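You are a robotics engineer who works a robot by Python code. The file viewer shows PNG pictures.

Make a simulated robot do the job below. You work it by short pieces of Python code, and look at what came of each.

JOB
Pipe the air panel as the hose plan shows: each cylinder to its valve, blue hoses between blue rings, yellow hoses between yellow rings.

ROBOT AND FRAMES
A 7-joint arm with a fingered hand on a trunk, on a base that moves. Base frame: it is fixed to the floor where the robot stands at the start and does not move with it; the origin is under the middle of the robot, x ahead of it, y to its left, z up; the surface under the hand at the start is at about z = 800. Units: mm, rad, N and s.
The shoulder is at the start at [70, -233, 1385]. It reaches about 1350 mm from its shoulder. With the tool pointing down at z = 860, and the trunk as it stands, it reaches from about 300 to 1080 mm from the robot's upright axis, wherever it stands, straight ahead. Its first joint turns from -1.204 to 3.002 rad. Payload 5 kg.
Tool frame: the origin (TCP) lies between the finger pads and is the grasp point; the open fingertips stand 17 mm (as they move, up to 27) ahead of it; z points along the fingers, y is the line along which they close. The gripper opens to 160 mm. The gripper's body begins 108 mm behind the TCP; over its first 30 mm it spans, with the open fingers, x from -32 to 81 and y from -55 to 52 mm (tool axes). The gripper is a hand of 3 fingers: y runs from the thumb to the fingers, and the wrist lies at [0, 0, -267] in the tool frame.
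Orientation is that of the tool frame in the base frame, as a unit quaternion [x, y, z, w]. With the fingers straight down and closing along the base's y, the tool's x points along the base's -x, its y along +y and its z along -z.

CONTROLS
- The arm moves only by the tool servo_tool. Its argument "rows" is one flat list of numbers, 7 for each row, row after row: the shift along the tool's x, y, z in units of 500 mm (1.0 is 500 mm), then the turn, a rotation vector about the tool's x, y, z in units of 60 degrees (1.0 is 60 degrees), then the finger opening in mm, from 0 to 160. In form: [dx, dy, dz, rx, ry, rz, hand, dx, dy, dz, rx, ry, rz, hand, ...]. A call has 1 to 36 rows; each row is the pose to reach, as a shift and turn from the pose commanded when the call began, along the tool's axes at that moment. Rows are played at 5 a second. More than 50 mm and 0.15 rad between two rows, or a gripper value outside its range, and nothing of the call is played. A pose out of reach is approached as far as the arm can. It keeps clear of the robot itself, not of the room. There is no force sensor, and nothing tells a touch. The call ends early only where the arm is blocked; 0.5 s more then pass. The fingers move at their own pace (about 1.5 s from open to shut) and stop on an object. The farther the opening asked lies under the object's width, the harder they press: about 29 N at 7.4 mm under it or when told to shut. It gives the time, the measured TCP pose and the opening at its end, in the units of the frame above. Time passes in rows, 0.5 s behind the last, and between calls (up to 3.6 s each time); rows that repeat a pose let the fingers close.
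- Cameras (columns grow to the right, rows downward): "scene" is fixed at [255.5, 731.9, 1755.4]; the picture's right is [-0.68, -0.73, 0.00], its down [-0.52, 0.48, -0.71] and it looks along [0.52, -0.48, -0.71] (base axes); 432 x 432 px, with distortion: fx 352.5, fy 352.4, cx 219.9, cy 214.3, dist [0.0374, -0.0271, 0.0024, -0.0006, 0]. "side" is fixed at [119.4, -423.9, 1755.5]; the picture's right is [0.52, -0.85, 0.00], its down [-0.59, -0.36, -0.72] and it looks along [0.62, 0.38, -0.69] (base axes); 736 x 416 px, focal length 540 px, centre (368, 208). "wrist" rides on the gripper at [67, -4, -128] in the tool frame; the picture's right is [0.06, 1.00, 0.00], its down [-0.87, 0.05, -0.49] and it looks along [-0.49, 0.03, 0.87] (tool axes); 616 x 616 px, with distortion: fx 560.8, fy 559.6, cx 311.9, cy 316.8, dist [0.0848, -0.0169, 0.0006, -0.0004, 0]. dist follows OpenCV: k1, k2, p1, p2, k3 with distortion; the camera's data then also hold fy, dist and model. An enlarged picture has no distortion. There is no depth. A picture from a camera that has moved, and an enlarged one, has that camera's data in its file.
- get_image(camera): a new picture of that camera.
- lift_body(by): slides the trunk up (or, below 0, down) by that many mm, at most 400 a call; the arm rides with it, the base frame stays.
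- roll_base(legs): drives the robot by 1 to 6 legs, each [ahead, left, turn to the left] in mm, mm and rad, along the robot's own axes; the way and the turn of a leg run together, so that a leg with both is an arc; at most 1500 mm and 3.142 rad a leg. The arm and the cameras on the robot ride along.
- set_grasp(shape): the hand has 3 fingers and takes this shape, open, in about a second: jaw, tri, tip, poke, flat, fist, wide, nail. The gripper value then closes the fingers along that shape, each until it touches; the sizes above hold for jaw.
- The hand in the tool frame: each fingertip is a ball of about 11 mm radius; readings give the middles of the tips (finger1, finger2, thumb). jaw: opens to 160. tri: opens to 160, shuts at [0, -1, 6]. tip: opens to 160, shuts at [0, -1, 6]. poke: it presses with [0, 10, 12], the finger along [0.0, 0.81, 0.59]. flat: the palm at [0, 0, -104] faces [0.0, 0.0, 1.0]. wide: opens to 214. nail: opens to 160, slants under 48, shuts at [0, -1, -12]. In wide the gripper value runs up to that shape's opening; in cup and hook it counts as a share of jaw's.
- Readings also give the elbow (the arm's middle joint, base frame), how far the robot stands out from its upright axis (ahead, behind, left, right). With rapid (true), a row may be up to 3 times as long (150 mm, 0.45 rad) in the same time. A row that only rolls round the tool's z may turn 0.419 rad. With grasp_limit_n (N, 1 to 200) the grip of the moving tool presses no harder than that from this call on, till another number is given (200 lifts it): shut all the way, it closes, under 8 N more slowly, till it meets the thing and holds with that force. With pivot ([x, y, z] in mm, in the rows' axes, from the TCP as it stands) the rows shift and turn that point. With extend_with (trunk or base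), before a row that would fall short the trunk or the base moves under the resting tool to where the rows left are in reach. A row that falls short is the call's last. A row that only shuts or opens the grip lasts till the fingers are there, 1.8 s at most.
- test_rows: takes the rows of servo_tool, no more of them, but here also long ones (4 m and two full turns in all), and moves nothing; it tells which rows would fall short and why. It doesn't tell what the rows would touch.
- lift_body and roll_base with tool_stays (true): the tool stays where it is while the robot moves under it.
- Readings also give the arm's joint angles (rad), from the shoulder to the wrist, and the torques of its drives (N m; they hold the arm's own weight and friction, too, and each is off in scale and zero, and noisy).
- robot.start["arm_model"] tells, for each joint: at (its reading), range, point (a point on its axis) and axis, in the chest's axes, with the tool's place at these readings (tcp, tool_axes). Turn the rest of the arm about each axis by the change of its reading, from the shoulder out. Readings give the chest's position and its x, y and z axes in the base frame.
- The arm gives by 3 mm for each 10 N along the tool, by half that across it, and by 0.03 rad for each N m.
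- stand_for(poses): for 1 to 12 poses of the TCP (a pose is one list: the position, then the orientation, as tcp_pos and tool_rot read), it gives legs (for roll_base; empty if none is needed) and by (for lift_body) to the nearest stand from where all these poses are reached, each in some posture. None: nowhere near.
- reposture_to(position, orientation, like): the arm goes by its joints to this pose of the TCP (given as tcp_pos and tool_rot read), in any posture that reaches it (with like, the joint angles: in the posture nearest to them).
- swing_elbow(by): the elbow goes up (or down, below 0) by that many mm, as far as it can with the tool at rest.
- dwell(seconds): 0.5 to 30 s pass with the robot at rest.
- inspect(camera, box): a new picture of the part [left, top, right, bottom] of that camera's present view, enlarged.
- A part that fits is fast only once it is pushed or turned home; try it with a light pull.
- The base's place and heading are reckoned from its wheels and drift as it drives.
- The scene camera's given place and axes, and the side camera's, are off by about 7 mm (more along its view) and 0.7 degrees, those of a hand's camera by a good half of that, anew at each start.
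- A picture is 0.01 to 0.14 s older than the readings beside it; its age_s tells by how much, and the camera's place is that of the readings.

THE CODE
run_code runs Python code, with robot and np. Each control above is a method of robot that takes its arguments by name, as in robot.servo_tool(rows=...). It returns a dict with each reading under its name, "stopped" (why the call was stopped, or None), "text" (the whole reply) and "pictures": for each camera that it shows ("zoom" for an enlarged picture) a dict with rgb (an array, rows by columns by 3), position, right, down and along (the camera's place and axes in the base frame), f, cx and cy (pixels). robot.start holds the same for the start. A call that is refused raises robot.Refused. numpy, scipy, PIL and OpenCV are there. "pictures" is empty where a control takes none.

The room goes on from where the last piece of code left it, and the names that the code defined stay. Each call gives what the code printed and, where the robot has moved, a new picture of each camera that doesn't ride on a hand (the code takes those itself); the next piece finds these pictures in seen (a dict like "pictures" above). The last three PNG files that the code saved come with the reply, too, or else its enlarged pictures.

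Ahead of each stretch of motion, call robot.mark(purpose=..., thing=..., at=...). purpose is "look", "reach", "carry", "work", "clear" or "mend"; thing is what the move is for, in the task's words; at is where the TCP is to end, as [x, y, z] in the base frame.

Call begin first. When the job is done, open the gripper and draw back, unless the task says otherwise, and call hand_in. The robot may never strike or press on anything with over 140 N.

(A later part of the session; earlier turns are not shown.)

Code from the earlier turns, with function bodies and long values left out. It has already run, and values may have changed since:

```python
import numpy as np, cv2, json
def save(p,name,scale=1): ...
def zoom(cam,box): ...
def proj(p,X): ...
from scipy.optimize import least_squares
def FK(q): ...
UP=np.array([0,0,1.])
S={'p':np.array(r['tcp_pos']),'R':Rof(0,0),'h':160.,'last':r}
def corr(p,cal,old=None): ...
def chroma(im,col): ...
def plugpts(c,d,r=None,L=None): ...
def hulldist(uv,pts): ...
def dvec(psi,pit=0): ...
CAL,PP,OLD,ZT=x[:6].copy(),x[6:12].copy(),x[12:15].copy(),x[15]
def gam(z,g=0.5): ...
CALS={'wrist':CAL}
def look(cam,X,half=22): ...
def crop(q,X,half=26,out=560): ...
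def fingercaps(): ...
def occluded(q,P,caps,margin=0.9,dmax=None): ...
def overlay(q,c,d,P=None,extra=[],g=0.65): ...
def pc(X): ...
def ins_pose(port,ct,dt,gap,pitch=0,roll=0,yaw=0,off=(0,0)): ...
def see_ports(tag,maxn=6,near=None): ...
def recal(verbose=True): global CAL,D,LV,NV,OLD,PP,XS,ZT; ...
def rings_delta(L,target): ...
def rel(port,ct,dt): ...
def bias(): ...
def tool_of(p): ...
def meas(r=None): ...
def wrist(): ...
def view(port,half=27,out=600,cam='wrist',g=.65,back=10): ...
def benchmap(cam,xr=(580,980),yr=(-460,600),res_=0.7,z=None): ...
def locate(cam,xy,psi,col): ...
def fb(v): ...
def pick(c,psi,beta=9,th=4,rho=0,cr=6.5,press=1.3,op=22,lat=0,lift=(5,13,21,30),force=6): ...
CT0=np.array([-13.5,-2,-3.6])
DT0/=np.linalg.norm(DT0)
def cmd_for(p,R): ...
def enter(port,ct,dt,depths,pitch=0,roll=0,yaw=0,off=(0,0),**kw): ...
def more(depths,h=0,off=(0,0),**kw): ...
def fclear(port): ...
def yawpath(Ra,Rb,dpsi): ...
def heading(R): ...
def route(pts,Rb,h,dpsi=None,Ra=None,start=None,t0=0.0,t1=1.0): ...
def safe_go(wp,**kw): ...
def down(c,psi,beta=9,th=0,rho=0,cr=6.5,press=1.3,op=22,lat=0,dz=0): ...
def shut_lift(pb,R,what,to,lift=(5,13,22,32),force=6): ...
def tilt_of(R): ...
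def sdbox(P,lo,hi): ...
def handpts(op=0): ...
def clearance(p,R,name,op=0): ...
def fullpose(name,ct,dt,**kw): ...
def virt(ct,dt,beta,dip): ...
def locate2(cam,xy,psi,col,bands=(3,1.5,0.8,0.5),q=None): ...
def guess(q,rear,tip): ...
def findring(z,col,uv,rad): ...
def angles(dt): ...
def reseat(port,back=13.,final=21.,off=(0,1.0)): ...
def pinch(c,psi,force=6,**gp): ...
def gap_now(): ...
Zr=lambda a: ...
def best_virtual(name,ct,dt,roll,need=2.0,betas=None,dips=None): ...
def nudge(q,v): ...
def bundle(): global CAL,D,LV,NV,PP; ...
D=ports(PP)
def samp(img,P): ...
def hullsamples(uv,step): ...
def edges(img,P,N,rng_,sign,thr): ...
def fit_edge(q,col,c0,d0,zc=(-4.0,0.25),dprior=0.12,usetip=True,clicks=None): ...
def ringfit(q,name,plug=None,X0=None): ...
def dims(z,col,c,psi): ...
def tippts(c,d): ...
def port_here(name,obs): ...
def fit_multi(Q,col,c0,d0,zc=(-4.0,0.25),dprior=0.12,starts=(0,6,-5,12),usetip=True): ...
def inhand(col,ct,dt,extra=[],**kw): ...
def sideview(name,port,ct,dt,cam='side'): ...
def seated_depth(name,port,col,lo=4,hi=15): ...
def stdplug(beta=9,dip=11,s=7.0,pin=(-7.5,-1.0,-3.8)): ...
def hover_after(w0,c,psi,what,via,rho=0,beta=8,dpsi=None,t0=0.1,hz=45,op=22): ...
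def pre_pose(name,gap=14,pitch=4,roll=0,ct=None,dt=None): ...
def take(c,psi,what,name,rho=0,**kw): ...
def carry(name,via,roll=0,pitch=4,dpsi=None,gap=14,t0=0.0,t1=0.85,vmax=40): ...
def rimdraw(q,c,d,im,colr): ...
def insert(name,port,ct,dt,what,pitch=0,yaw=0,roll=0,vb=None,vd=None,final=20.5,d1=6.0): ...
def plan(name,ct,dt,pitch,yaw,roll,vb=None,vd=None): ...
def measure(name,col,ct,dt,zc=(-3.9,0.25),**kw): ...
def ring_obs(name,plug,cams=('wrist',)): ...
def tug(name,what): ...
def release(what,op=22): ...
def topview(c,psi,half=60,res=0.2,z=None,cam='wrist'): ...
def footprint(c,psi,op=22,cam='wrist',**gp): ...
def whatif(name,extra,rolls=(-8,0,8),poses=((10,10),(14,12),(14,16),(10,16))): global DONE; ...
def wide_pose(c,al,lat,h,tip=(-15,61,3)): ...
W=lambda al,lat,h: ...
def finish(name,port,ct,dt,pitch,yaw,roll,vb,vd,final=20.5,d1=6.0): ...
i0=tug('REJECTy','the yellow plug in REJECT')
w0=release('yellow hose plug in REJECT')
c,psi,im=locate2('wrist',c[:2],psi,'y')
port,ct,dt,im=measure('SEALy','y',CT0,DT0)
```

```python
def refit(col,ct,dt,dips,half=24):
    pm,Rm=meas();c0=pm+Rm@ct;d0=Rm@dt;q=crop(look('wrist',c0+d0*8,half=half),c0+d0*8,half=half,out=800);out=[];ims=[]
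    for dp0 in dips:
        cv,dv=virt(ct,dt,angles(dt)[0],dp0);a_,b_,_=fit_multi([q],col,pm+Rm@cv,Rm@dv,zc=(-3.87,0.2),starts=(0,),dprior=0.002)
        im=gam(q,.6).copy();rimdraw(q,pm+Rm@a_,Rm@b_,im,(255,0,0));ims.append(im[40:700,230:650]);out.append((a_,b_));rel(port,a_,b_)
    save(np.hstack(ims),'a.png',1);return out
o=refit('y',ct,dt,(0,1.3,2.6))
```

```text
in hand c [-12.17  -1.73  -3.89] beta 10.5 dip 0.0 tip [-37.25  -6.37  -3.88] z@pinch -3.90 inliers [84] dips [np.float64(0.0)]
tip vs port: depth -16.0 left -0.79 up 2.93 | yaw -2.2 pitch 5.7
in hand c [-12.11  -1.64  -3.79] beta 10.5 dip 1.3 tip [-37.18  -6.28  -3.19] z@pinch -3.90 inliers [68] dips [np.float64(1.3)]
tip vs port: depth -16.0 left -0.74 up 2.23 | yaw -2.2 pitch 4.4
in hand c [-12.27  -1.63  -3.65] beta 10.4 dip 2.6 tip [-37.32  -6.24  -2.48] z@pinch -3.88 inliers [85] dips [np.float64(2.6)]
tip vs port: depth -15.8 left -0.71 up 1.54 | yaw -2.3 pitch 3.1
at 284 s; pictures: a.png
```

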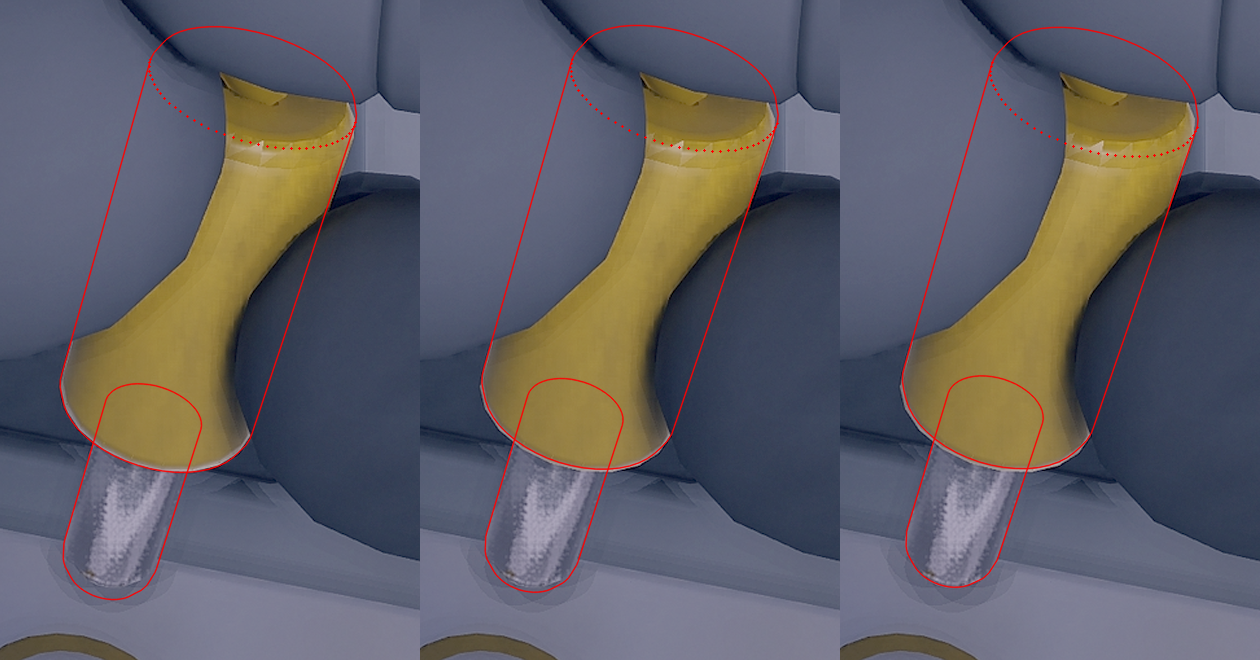

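```python
ct,dt=o[2]
plan('SEALy',ct,dt,2.5,0,-3,13,8)
insert('SEALy',port,ct,dt,'yellow hose plug into SEAL yellow port',pitch=2.5,yaw=0,roll=-3,vb=13,vd=8,final=21)
```

```text
entry {'thumb': (16.1, 20.5), 'front': (8.5, 56.5), 'rear': (36.3, 57.7), 'palm': (55.1, 99.0), 'box': (61.2, 99.0), 'wrist': (85.9, 99.0)}
home  {'thumb': (7.3, 20.4), 'front': (0.5, 58.3), 'rear': (27.5, 54.4), 'palm': (52.1, 99.0), 'box': (61.9, 99.0), 'wrist': (85.6, 99.0)}
t 284.9 rows 4 tcp [929.9  60.7 980.5] err [-0.5  0.4  0.5] [-0.0009 -0.0001  0.0034] w 0.0 stopped None
  q [1.599, 0.613, -1.927, 1.569, -1.222, -0.084, 0.864] tips [[14.5, 2.4, -11.5], [-14.7, 11.4, -10.0], [0.1, -11.7, -12.3]]
  dtorque [ 2.3  0.3  0.  -1.7  0.4 -0.9 -0.1]
tip vs port: depth 6.8 left 0.47 up 0.40 | yaw 0.0 pitch 2.5
t 285.8 rows 4 tcp [939.1  59.6 980.1] err [-6.5  0.9 -1.2] [-0.0032  0.0054  0.0034] w 0.0 stopped None
  q [1.595, 0.627, -1.927, 1.576, -1.182, -0.115, 0.806] tips [[14.5, 2.4, -11.5], [-14.7, 11.4, -10.0], [0.1, -11.7, -12.3]]
  dtorque [ 6.7  1.3  7.2 -8.6  2.5 -4.3  0. ]
tip vs port: depth 15.5 left -0.75 up -1.18 | yaw 0.1 pitch -0.3
front finger to face 0.4
at 286 s; pictures: scene, side, a.png
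```

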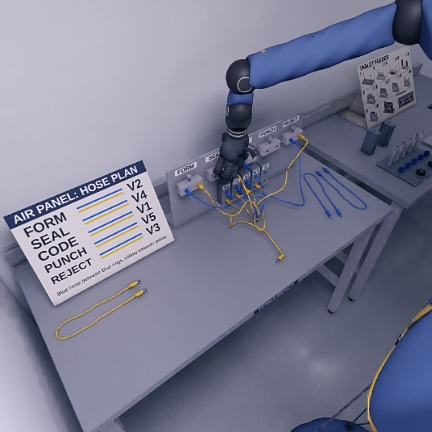

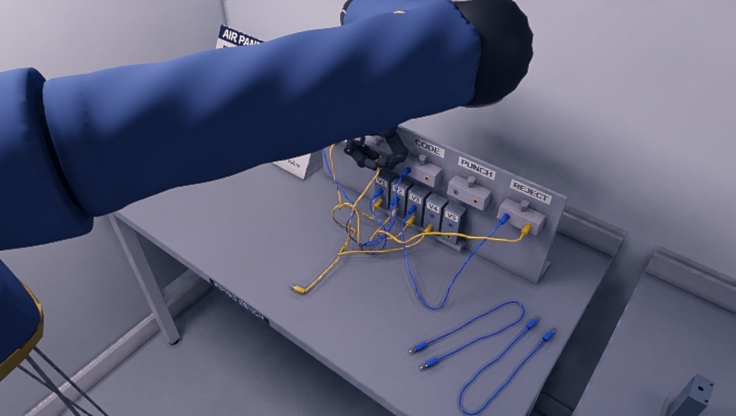

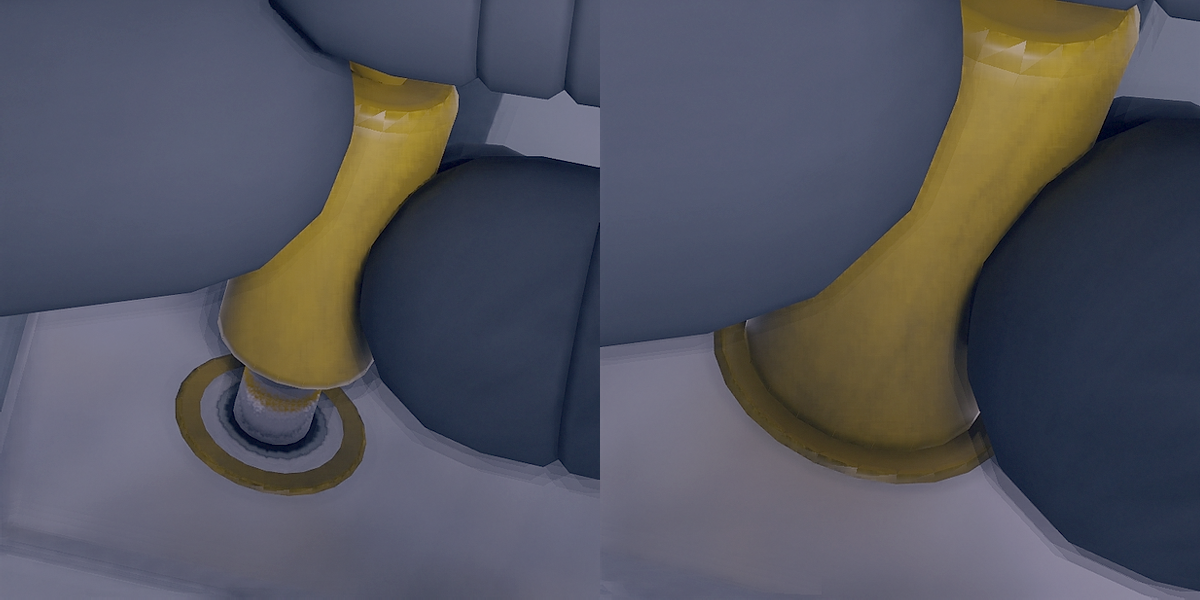

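```python
i0=tug('SEALy','the yellow plug in SEAL')
qa=corr(zoom('side',[350,190,550,300]),CALS['side']);qb=corr(zoom('scene',[225,125,325,225]),CALS['scene'])
def hose_pts(q,col):
    ch,_=chroma(q['rgb'],col);return ch
ca,cb=hose_pts(qa,'y'),hose_pts(qb,'y')
ta,tb=np.percentile(ca,99.3)*0.55,np.percentile(cb,99.3)*0.55
res_=[]
for y_ in range(-280,30,20):
    X=np.array([[x_,y_,z_] for x_ in np.arange(780,935,1.5) for z_ in np.arange(802,1000,1.5)])
    ua,ub=proj(qa,X),proj(qb,X);s_=np.minimum(samp(ca,ua[None])[0]/ta,samp(cb,ub[None])[0]/tb)
    good=X[s_>1];cl=[]
    for g in good:
        for c_ in cl:
            if np.linalg.norm(np.mean(c_,0)-g)<12: c_.append(g);break
        else: cl.append([g])
    print(y_,[np.mean(c_,0)[[0,2]].round().astype(int).tolist() for c_ in cl])
save(i0,'a.png');save(gam(qa,.8),'b.png',2);save(gam(qb,.8),'c.png',2)
```

```text
dtorque [ 0.3  1.   0.1 -0.7 -0.9  0.2  0.1]
-280 [[880, 978]]
-260 [[876, 973]]
-240 [[873, 968]]
-220 [[870, 961]]
-200 [[864, 960]]
-180 [[862, 956]]
-160 [[856, 951]]
-140 [[848, 950]]
-120 [[837, 952], [834, 960]]
-100 [[819, 993], [820, 936], [823, 914]]
-80 [[806, 954], [818, 913], [844, 877], [925, 850]]
-60 [[804, 935], [815, 918], [828, 900], [843, 883], [856, 867], [866, 856], [887, 824], [922, 802], [933, 818]]
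-40 [[790, 957], [800, 941], [821, 915], [836, 897], [851, 878], [865, 858], [876, 841], [884, 830], [894, 802], [910, 806], [933, 849]]
-20 [[820, 920], [840, 894], [844, 824], [853, 877], [860, 919], [868, 805], [871, 845], [880, 919], [892, 828], [898, 916], [908, 813], [923, 814]]
0 [[828, 827], [842, 813], [852, 874], [873, 853], [874, 878], [889, 835], [913, 803], [915, 881]]
20 [[799, 953], [806, 836], [856, 901], [858, 836], [889, 918], [895, 829], [917, 803]]
at 287 s; pictures: scene, side, a.png, b.png, c.png
```

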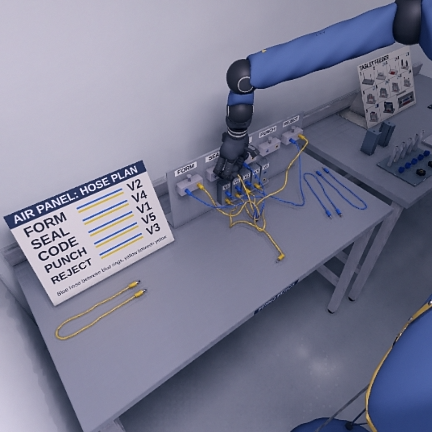

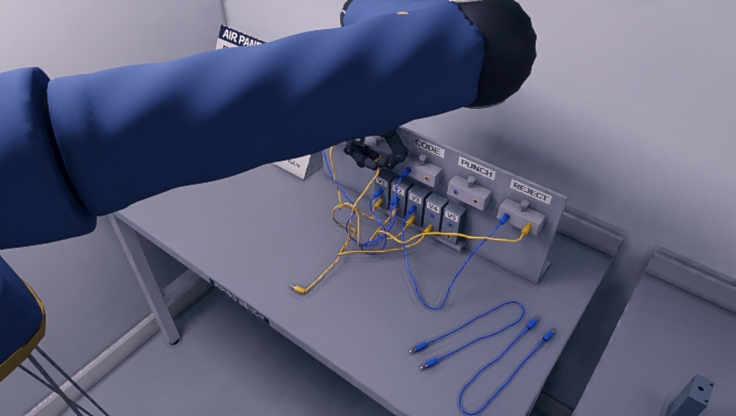

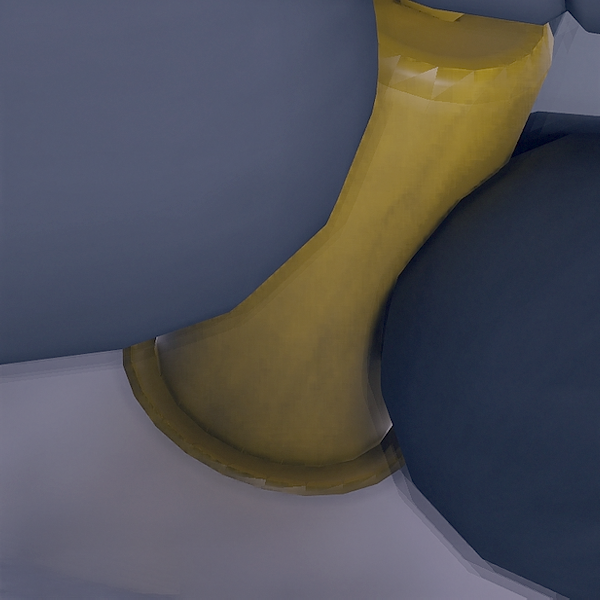

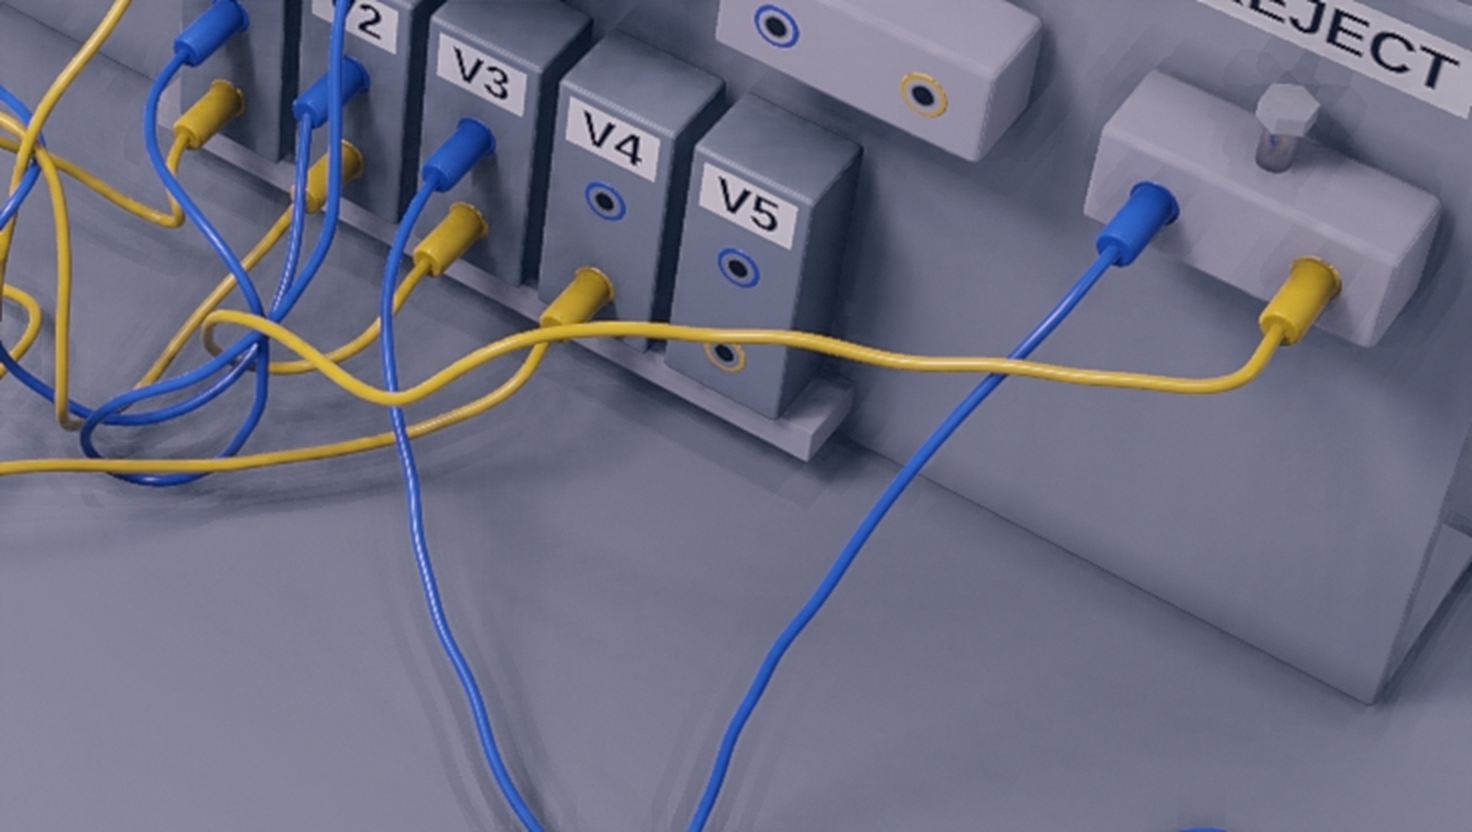

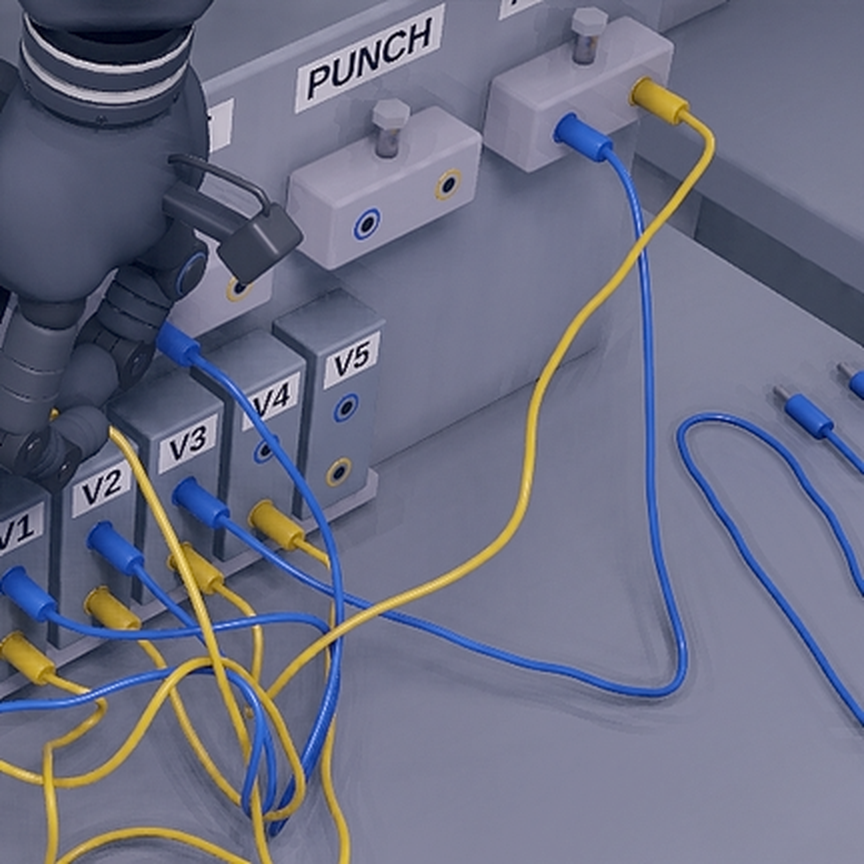

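```python
c,psi,_=locate2('scene',(867,515),-96,'y');c=c+np.array([-1,2,0])
w0=release('yellow hose plug in SEAL')
hover_after(w0,c,psi,'yellow hose for PUNCH-V5, first plug',[(850,110,1035),(815,330,990),(850,490,900)],rho=-8)
c,psi,im=locate2('wrist',c[:2],psi,'y');save(np.hstack([i0,cv2.resize(im,(600,600)),footprint(c,psi,rho=-8)]),'a.png')
```

```text
scene plug [866.8 515.4 806.2] psi -95.7 med res mm 0.04 142
every row is in reach
fingertips at the last pose, as now bent (base frame): [[887.0, 547.0, 859.0], [888.0, 517.0, 861.0], [844.0, 530.0, 855.0]]
t 291.3 rows 16 tcp [869.3 531.9 845.8] err [0.9 1.5 1. ] [-0.0018  0.003  -0.0012] w 23.0 stopped None
  q [1.337, -0.11, -1.845, 1.127, -1.253, -0.25, 2.786] tips [[15.1, 20.6, -12.0], [-14.8, 22.1, -12.3], [-0.6, -22.9, -12.5]]
wrist plug [864.2 518.9 806.2] psi -96.5 med res mm 0.10 129
at 291 s; pictures: scene, side, a.png
```

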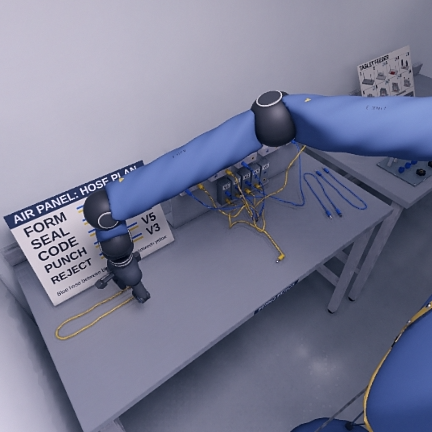

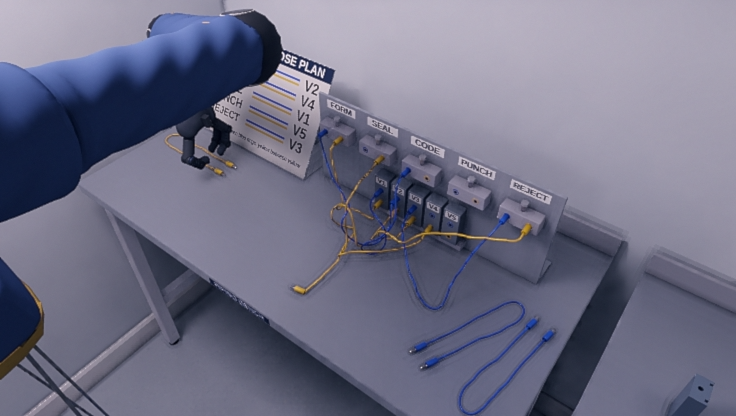

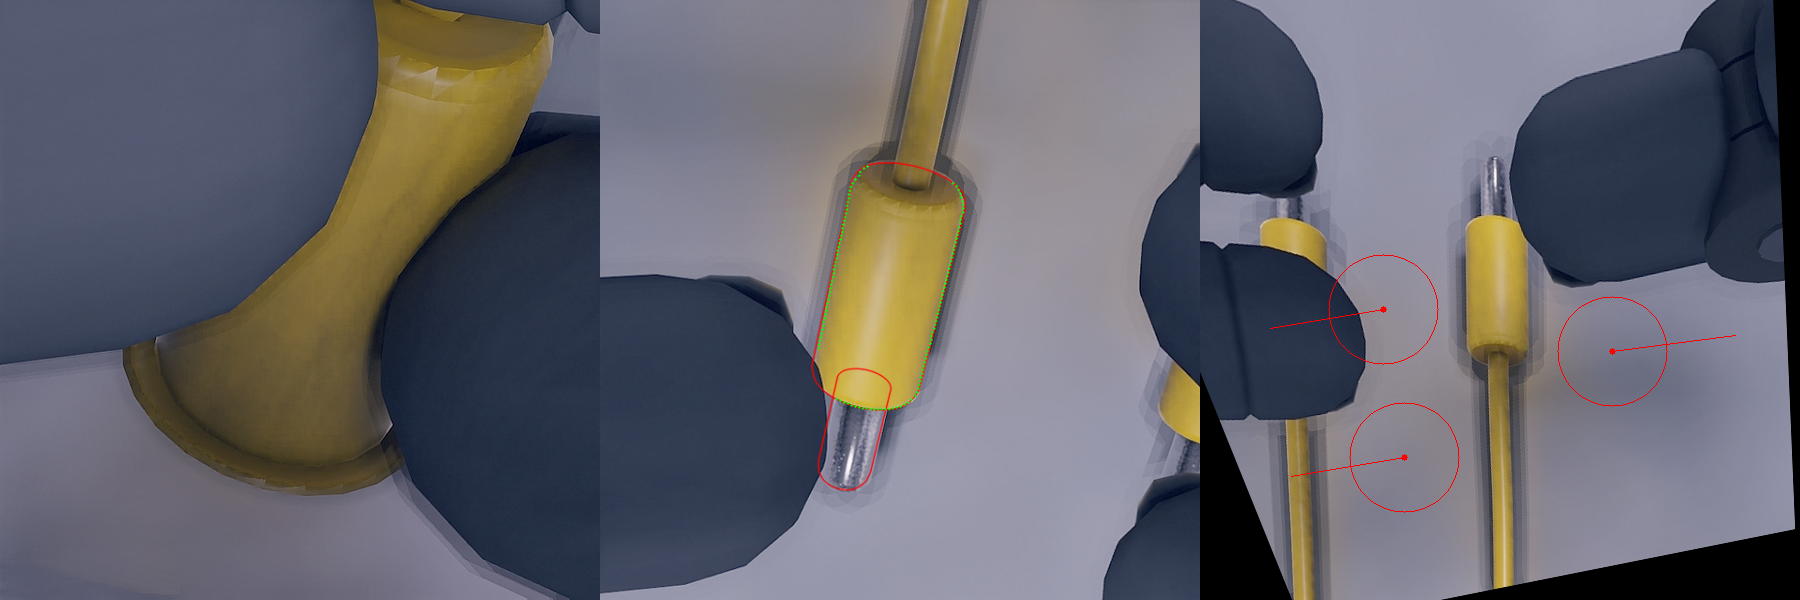

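```python
print(clearance(*ins_pose(D['V5y'],CT0,DT0,-15,pitch=5,roll=7),'V5y'))
take(c,psi,'yellow hose plug to V5 yellow port','V5y',rho=-11,cr=7.0,op=18,lat=-1)
p,R=pre_pose('V5y',14,5,7)
wp=route([(790,440,880),(690,290,880),(672,90,885),(705,-45,915),(795,-80,950),(845,-105,930),(862,-125,862),p],R,0,t0=0.03,t1=0.62)
safe_go(wp,vmax=38,blend=35,grasp_limit_n=200);print('gap %.1f'%gap_now())
save(gam(wrist(),.7),'b.png')
port,ct,dt,im=measure('V5y','y',CT0,DT0);save(im,'a.png')
save(benchmap('scene',xr=(580,980),yr=(-400,480),res_=0.7),'c.png')
```

```text
{'thumb': (10.5, 42.9), 'front': (1.0, 5.2), 'rear': (28.9, 17.4), 'palm': (8.1, 42.3), 'box': (-0.1, 89.3), 'wrist': (13.6, 56.6)}
t 294.1 rows 7 tcp [867.8 529.1 802.3] err [0.3 0.5 2.4] [ 0.0025  0.0027 -0.    ] w 1.0 stopped None
  q [1.285, -0.108, -1.874, 1.115, -1.185, -0.33, 2.78] tips [[14.3, 6.5, -11.7], [-15.4, 13.0, -12.0], [-0.3, -14.8, -13.4]]
pinch gap 27.8
gap after lift 26.8
every row is in reach
fingertips at the last pose, as now bent (base frame): [[875.0, -124.0, 850.0], [904.0, -117.0, 856.0], [891.0, -143.0, 851.0]]
t 301.1 rows 26 tcp [ 893.1 -128.1  840.8] err [ 0.3 -0.6  1. ] [ 0.006   0.0027 -0.0013] w 0.3 stopped None
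  q [1.504, 0.902, -2.14, 1.541, -0.717, -0.047, 0.586] tips [[15.1, 2.9, -13.3], [-15.0, 12.3, -12.0], [0.2, -12.2, -11.6]]
gap 24.5
in hand c [-11.77  -1.85  -3.91] beta 8.9 dip -0.4 tip [-36.96  -5.81  -4.09] z@pinch -3.88 inliers [120, 125, 121, 49] dips [np.float64(-0.4), np.float64(-0.4), np.float64(-0.4), np.float64(9.0)]
in hand c [-11.81  -1.85  -3.9 ] beta 8.9 dip -0.3 tip [-37.    -5.81  -4.05] z@pinch -3.88 inliers [118] dips [np.float64(-0.3)]
in hand c [-11.78  -1.85  -3.91] beta 8.9 dip -0.4 tip [-36.97  -5.81  -4.1 ] z@pinch -3.88 inliers [120] dips [np.float64(-0.4)]
in hand c [-11.8   -1.85  -3.9 ] beta 8.9 dip -0.3 tip [-36.99  -5.82  -4.05] z@pinch -3.88 inliers [122] dips [np.float64(-0.3)]
  rings [('V5y', 180, [1.15, -0.46]), ('V5b', 179, [1.15, -0.59]), ('V4b', 180, [0.99, -0.62])] rejected []
port shift [ 0.5   1.27 -0.82] ct [-11.81  -1.85  -3.9 ] angles [ 8.9 -0.3]
tip vs port: depth -15.6 left -1.66 up 2.09 | yaw -1.9 pitch 10.6
at 301 s; pictures: scene, side, b.png, a.png, c.png
```

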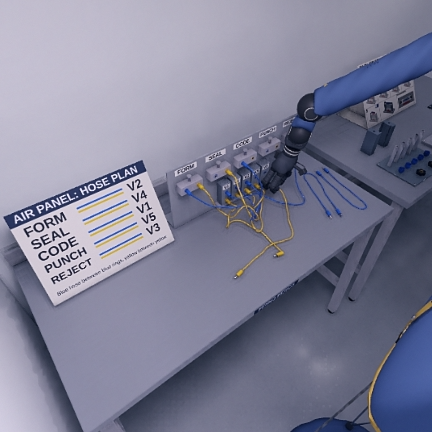

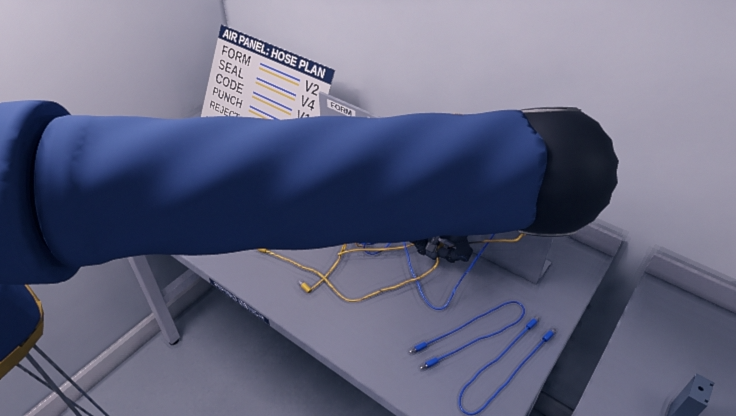

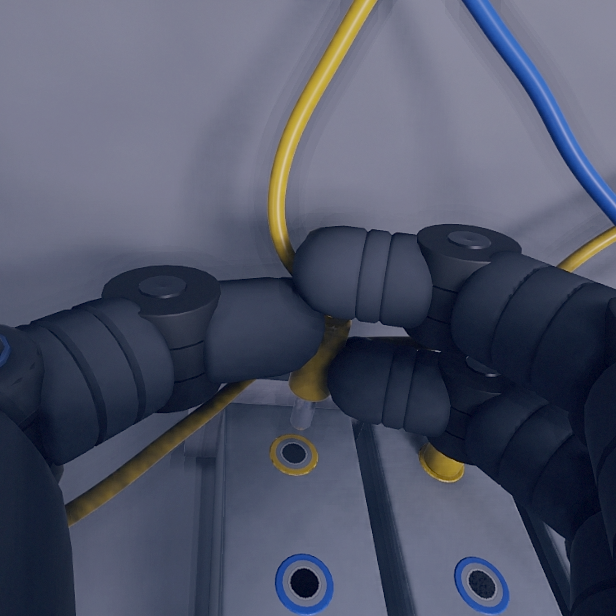

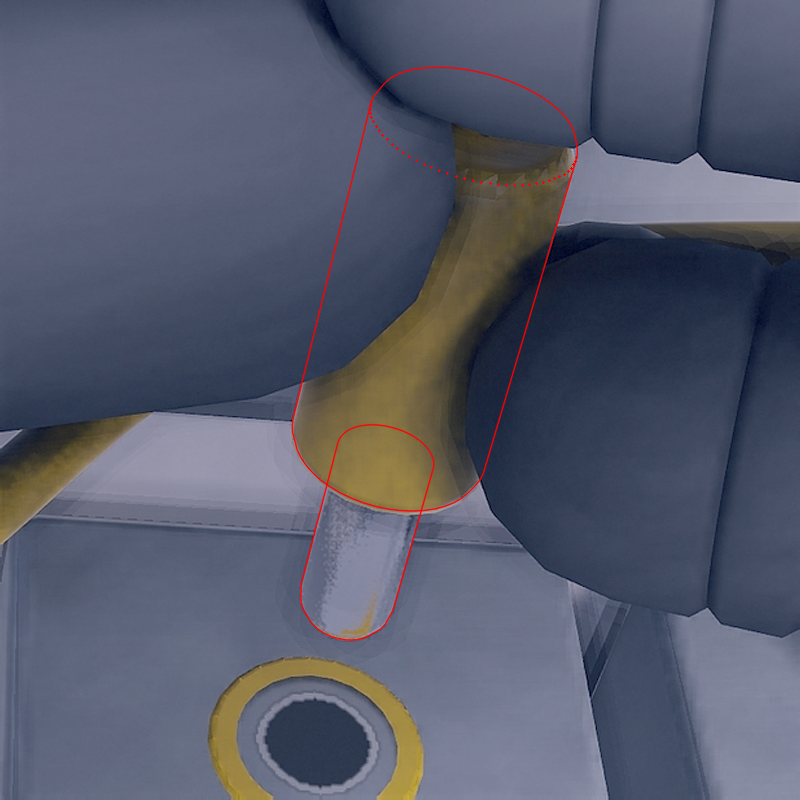

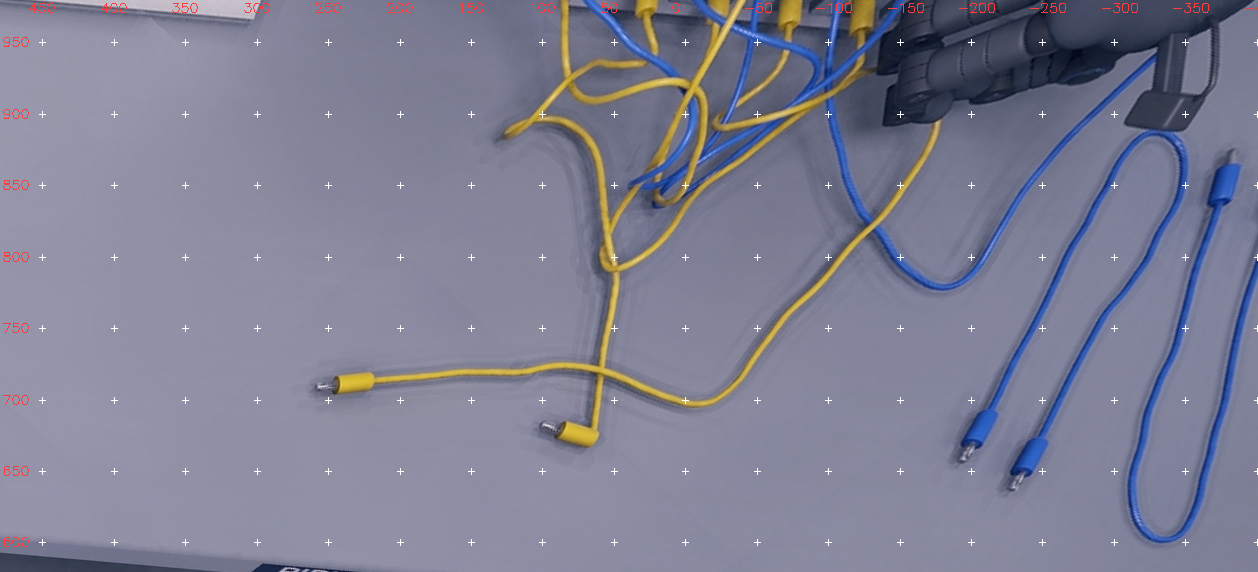

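```python
plan('V5y',ct,dt,8,1,7,14,13);plan('V5y',ct,dt,8.5,2,7,14.5,12.5)
print(np.array(S['last']['joint torques']))
```

```text
entry {'thumb': (16.2, 43.7), 'front': (8.2, 4.0), 'rear': (35.9, 23.2), 'palm': (7.0, 44.5), 'box': (-0.1, 92.1), 'wrist': (11.5, 57.3)}
home  {'thumb': (7.6, 43.7), 'front': (1.1, 8.5), 'rear': (27.4, 20.6), 'palm': (7.8, 38.5), 'box': (3.7, 86.9), 'wrist': (18.8, 51.9)}
entry {'thumb': (15.9, 44.3), 'front': (8.5, 4.2), 'rear': (35.8, 24.1), 'palm': (7.1, 43.9), 'box': (0.7, 91.9), 'wrist': (12.5, 56.5)}
home  {'thumb': (7.3, 43.8), 'front': (1.1, 8.5), 'rear': (27.4, 20.9), 'palm': (6.4, 38.7), 'box': (2.6, 87.2), 'wrist': (17.4, 51.4)}
[34.09  1.77 24.42 -1.48  1.22 -0.06 -0.17]
at 301 s; pictures: none, as the robot has not moved
```

```python
insert('V5y',port,ct,dt,'yellow hose plug into V5 yellow port',pitch=9.3,yaw=1.5,roll=7,vb=14,vd=13.5,d1=5.5,final=21)
```

```text
t 302.4 rows 4 tcp [ 912.1 -130.   838. ] err [-1.4 -0.2 -0.9] [0.0008 0.0016 0.0004] w 0.3 stopped None
  q [1.508, 0.855, -2.145, 1.471, -0.752, -0.002, 0.529] tips [[15.1, 2.9, -13.3], [-15.0, 12.3, -12.0], [0.2, -12.2, -11.6]]
  dtorque [ 3.5 -0.4  2.7 -0.6  0.7 -0.8  0. ]
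tip vs port: depth 2.7 left -0.92 up -0.12 | yaw 1.7 pitch 9.3
t 304.1 rows 5 tcp [ 924.5 -129.7  840.7] err [-4.6  0.7 -2.4] [-0.0002  0.0057  0.0014] w 0.3 stopped None
  q [1.489, 0.894, -2.128, 1.489, -0.656, -0.028, 0.468] tips [[15.1, 2.9, -13.3], [-15.0, 12.3, -12.0], [0.2, -12.2, -11.6]]
  dtorque [ 6.7 -1.8  8.6 -4.2  2.5 -1.9 -0.2]
tip vs port: depth 16.4 left -0.76 up -1.15 | yaw 0.0 pitch -0.1
front finger to face 0.4
at 304 s; pictures: scene, side, a.png
```

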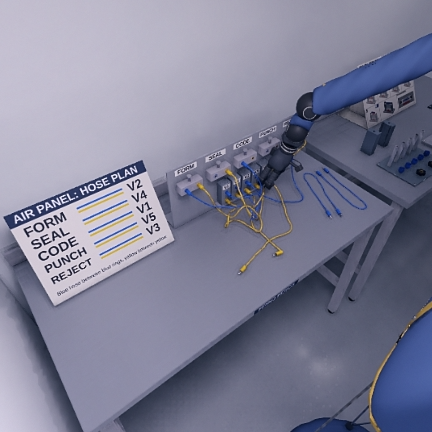

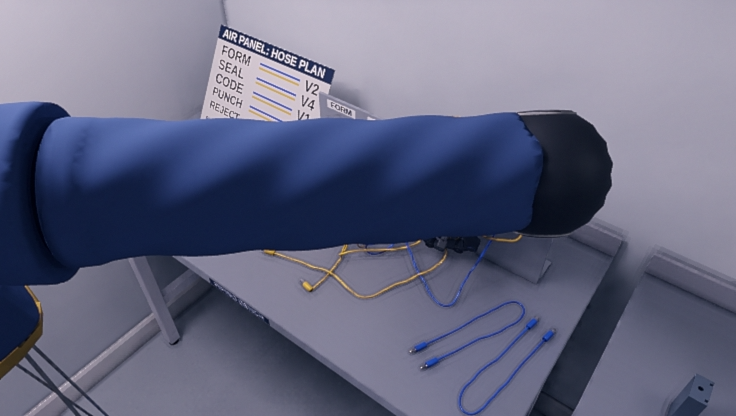

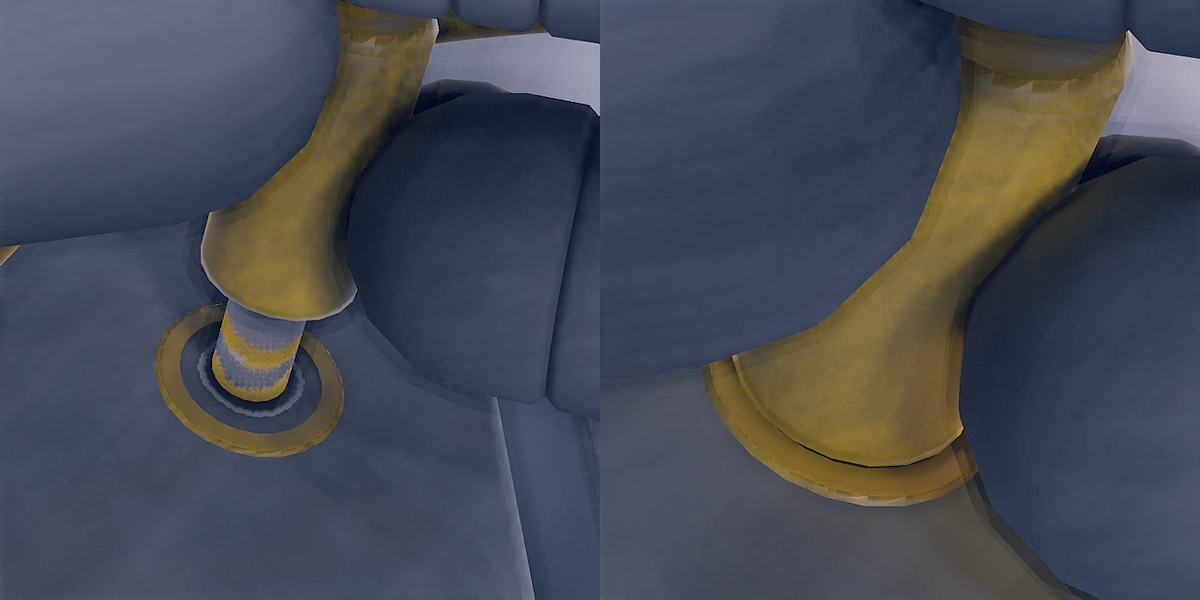

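```python
more((23,),off=(0,0.8));i1=view(port,half=14,back=4)
i0=tug('V5y','the yellow plug in V5');save(np.hstack([i1,i0]),'a.png')
save(benchmap('scene',xr=(580,980),yr=(-460,350),res_=0.6),'c.png')
```

```text
t 304.5 rows 1 tcp [ 924.5 -129.9  841. ] err [-6.6  0.7 -2.9] [-0.0002  0.0098 -0.0003] w 0.3 stopped None
  q [1.489, 0.894, -2.128, 1.489, -0.658, -0.026, 0.468] tips [[15.1, 2.9, -13.3], [-15.0, 12.3, -12.0], [0.2, -12.2, -11.6]]
  dtorque [ 8.5 -0.7 11.7 -5.4  3.  -2.7 -0.1]
  dtorque [-2.2  0.9 -1.5  5.4 -1.2  1.4  0. ]
at 305 s; pictures: scene, side, a.png, c.png
```

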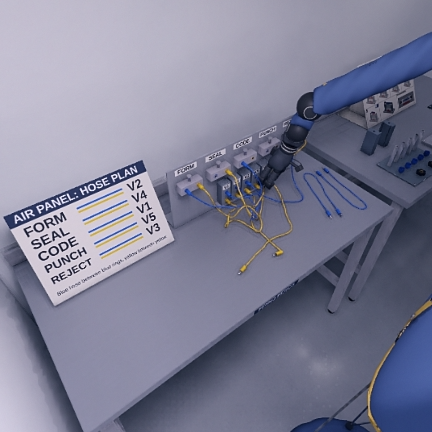

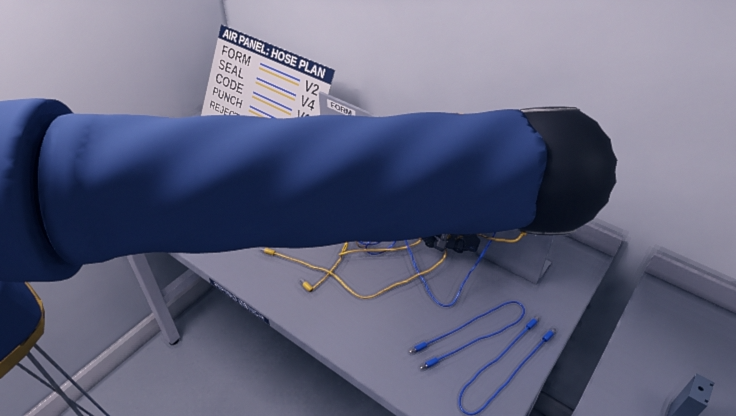

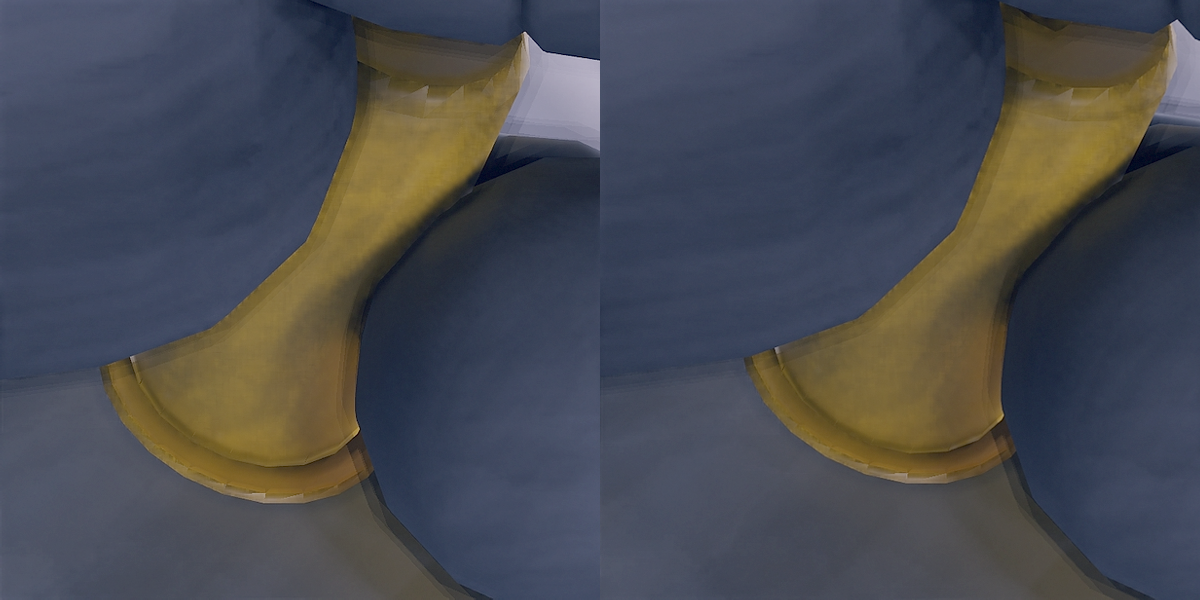

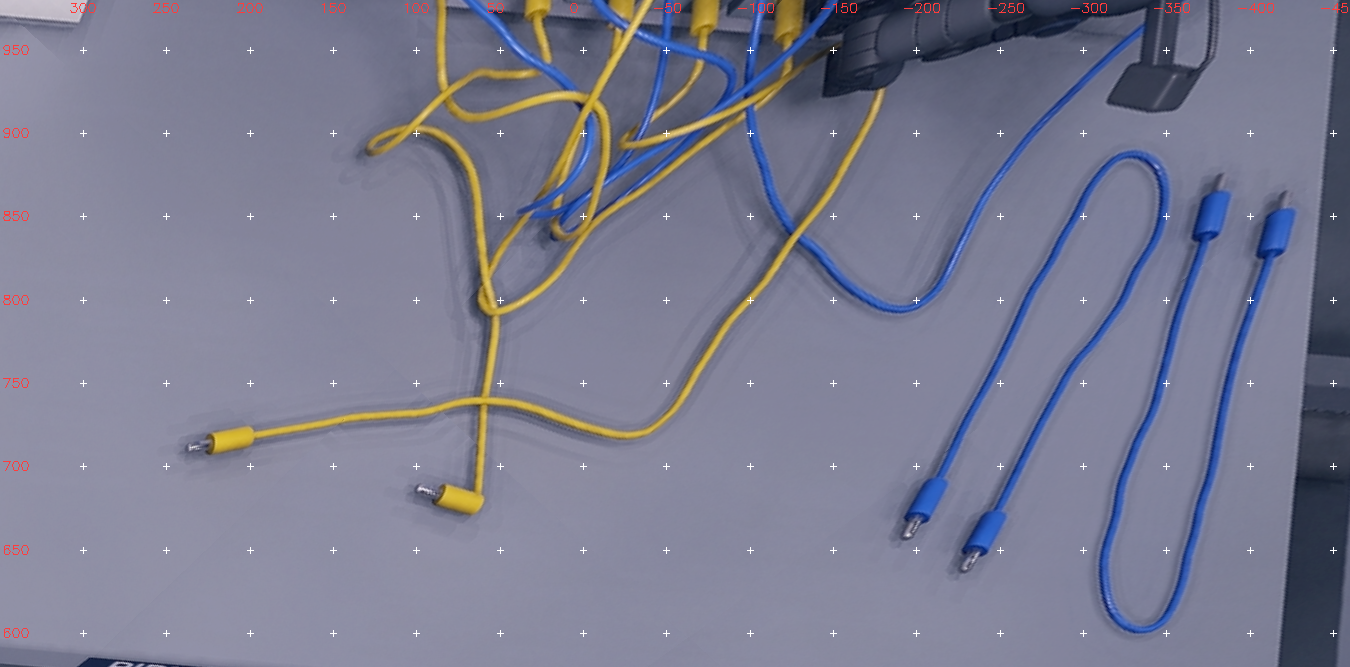

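```python
c,psi,_=locate2('side',(677,-204),152,'b')
w0=release('yellow hose plug in V5')
hover_after(w0,c,psi,'blue hose for SEAL-V4, first plug',[(835,-140,935),(735,-175,930)],rho=-11,op=18,t0=0.2,dpsi=None)
c,psi,im=locate2('wrist',c[:2],psi,'b');save(np.hstack([cv2.resize(im,(600,600)),footprint(c,psi,rho=-11,op=18,lat=-1)]),'a.png')
save(np.hstack([view(D['V5y']+UP*40,half=110,cam='side',back=30,out=700),view(D['V5y']+UP*40,half=110,cam='scene',back=30,out=700)]),'c.png')
```

```text
side plug [ 678.8 -205.   806.2] psi 150.5 med res mm 0.06 128
every row is in reach
fingertips at the last pose, as now bent (base frame): [[697.0, -237.0, 860.0], [669.0, -226.0, 862.0], [700.0, -188.0, 853.0]]
t 311.6 rows 22 tcp [ 690.2 -213.5  845.4] err [ 0.6 -0.6  0.5] [0.0019 0.0008 0.003 ] w 17.5 stopped None
  q [1.513, 1.012, -2.159, 1.765, -1.138, -0.187, -2.023] tips [[15.0, 19.8, -11.1], [-14.5, 18.6, -11.0], [-0.2, -21.3, -12.2]]
wrist plug [ 681.1 -204.5  806.2] psi 172.4 med res mm 0.10 77
at 312 s; pictures: scene, side, a.png, c.png
```

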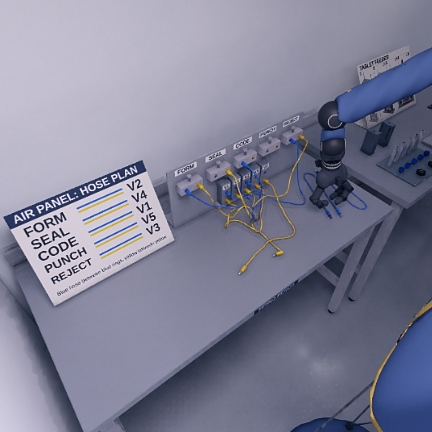

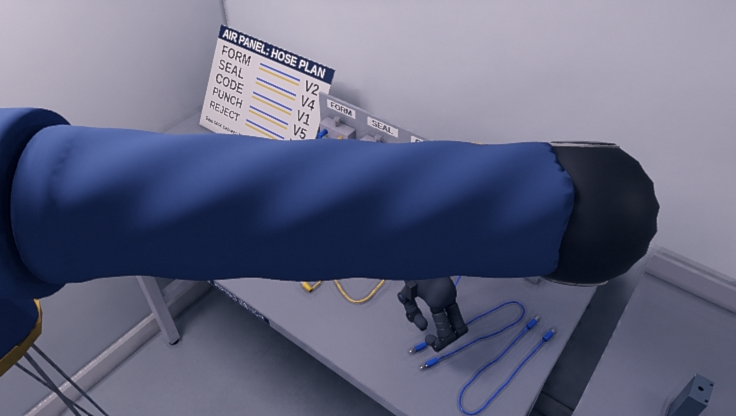

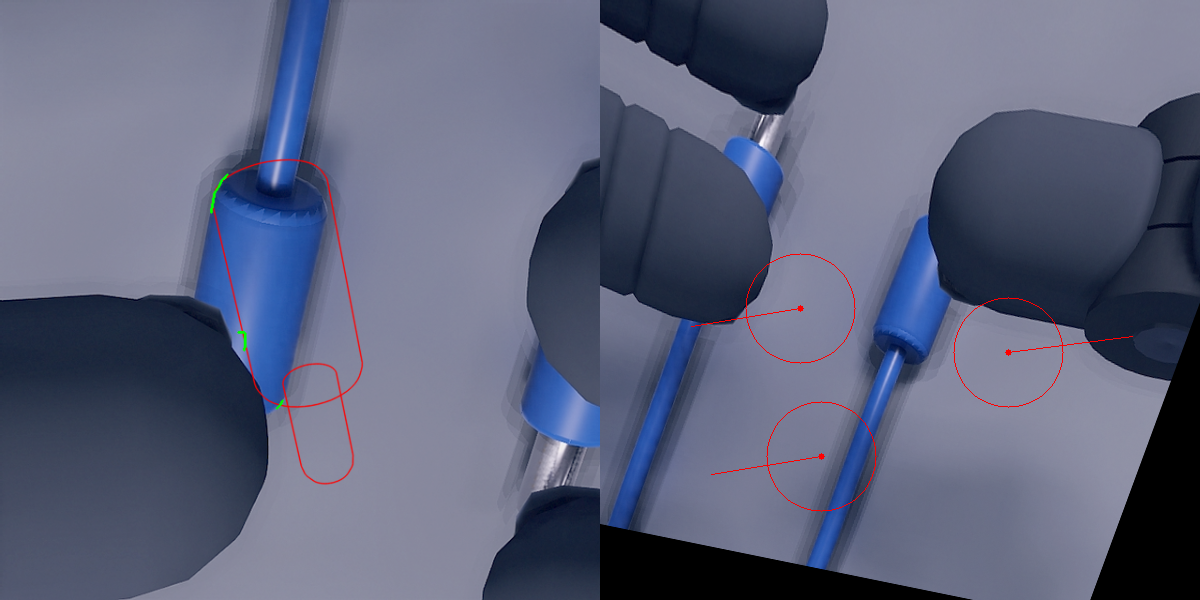

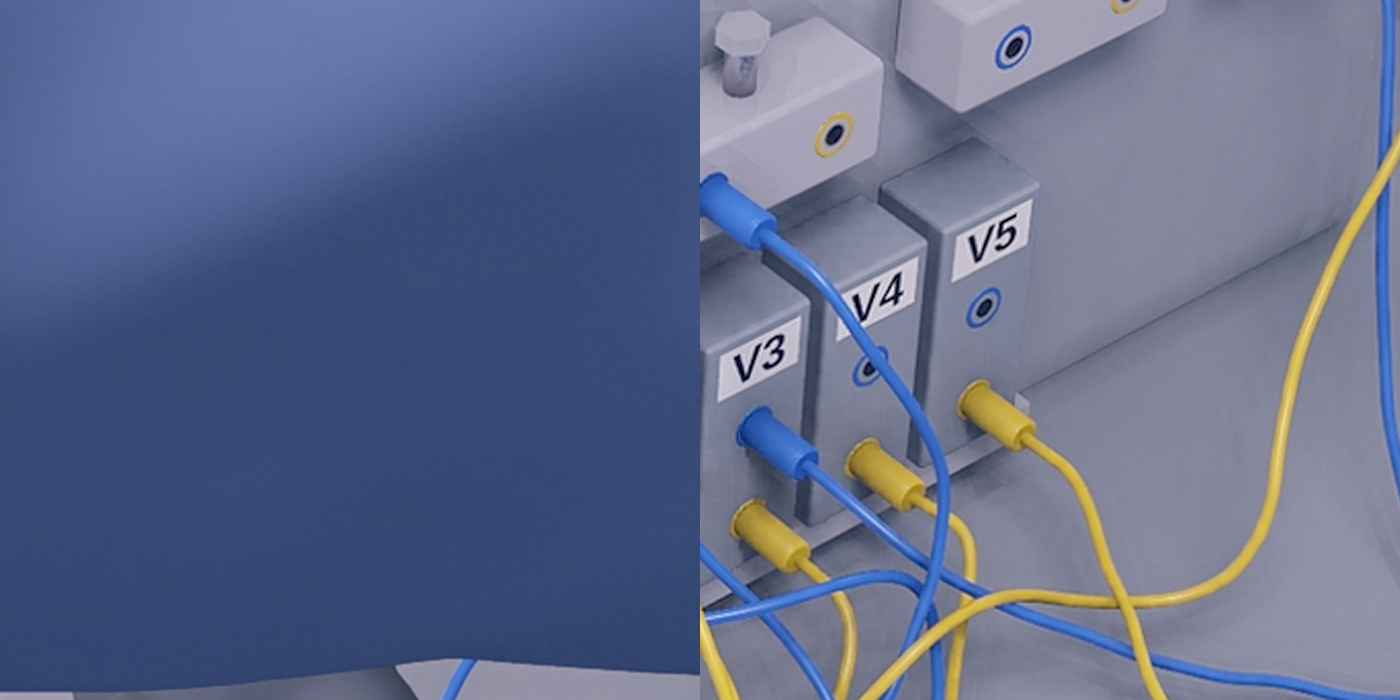

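```python
def locate3(xy,psi,col,cam='wrist'):
    X=np.array([xy[0],xy[1],ZT+6.]);q=crop(look(cam,X,half=30),X,half=30,out=640);s=q['f']/((X-q['position'])@q['along'])
    ch,_=chroma(q['rgb'],col);caps=fingercaps();v=np.array([xy[0],xy[1],np.radians(psi)]);v0=v.copy()
    for rg in (4,2.5,1.5,0.8,0.5):
        c=np.array([v[0],v[1],ZT+6]);d=dvec(v[2]);P,N=hullsamples(proj(q,plugpts(c,d)),0.3*s);ok=~occluded(q,P,caps,margin=1.0)
        hx=proj(q,np.array([c-d*t for t in np.arange(11,20,1.5)]));ok&=np.min(np.linalg.norm(P[:,None]-hx[None],axis=2),1)>3.4*s
        PB=edges(ch,P[ok],N[ok],rg*s,-1,0.004)
        v=least_squares(lambda v:np.r_[hulldist(proj(q,plugpts(np.array([v[0],v[1],ZT+6]),dvec(v[2]))),PB)/s/0.25,(v-v0)/[3,3,.04]],v,loss='cauchy',x_scale=[1,1,.05]).x
    c=np.array([v[0],v[1],ZT+6]);print(cam,'plug',c.round(1),'psi %.1f'%np.degrees(v[2]),len(PB));return c,np.degrees(v[2]),overlay(q,c,dvec(v[2]),PB)
c,psi,im=locate3((679.5,-204),150.5,'b');save(np.hstack([cv2.resize(im,(600,600)),footprint(c,psi,rho=-11,op=18,lat=-1)]),'a.png')
```

```text
wrist plug [ 681.3 -200.1  806.2] psi 149.6 120
at 312 s; pictures: a.png
```

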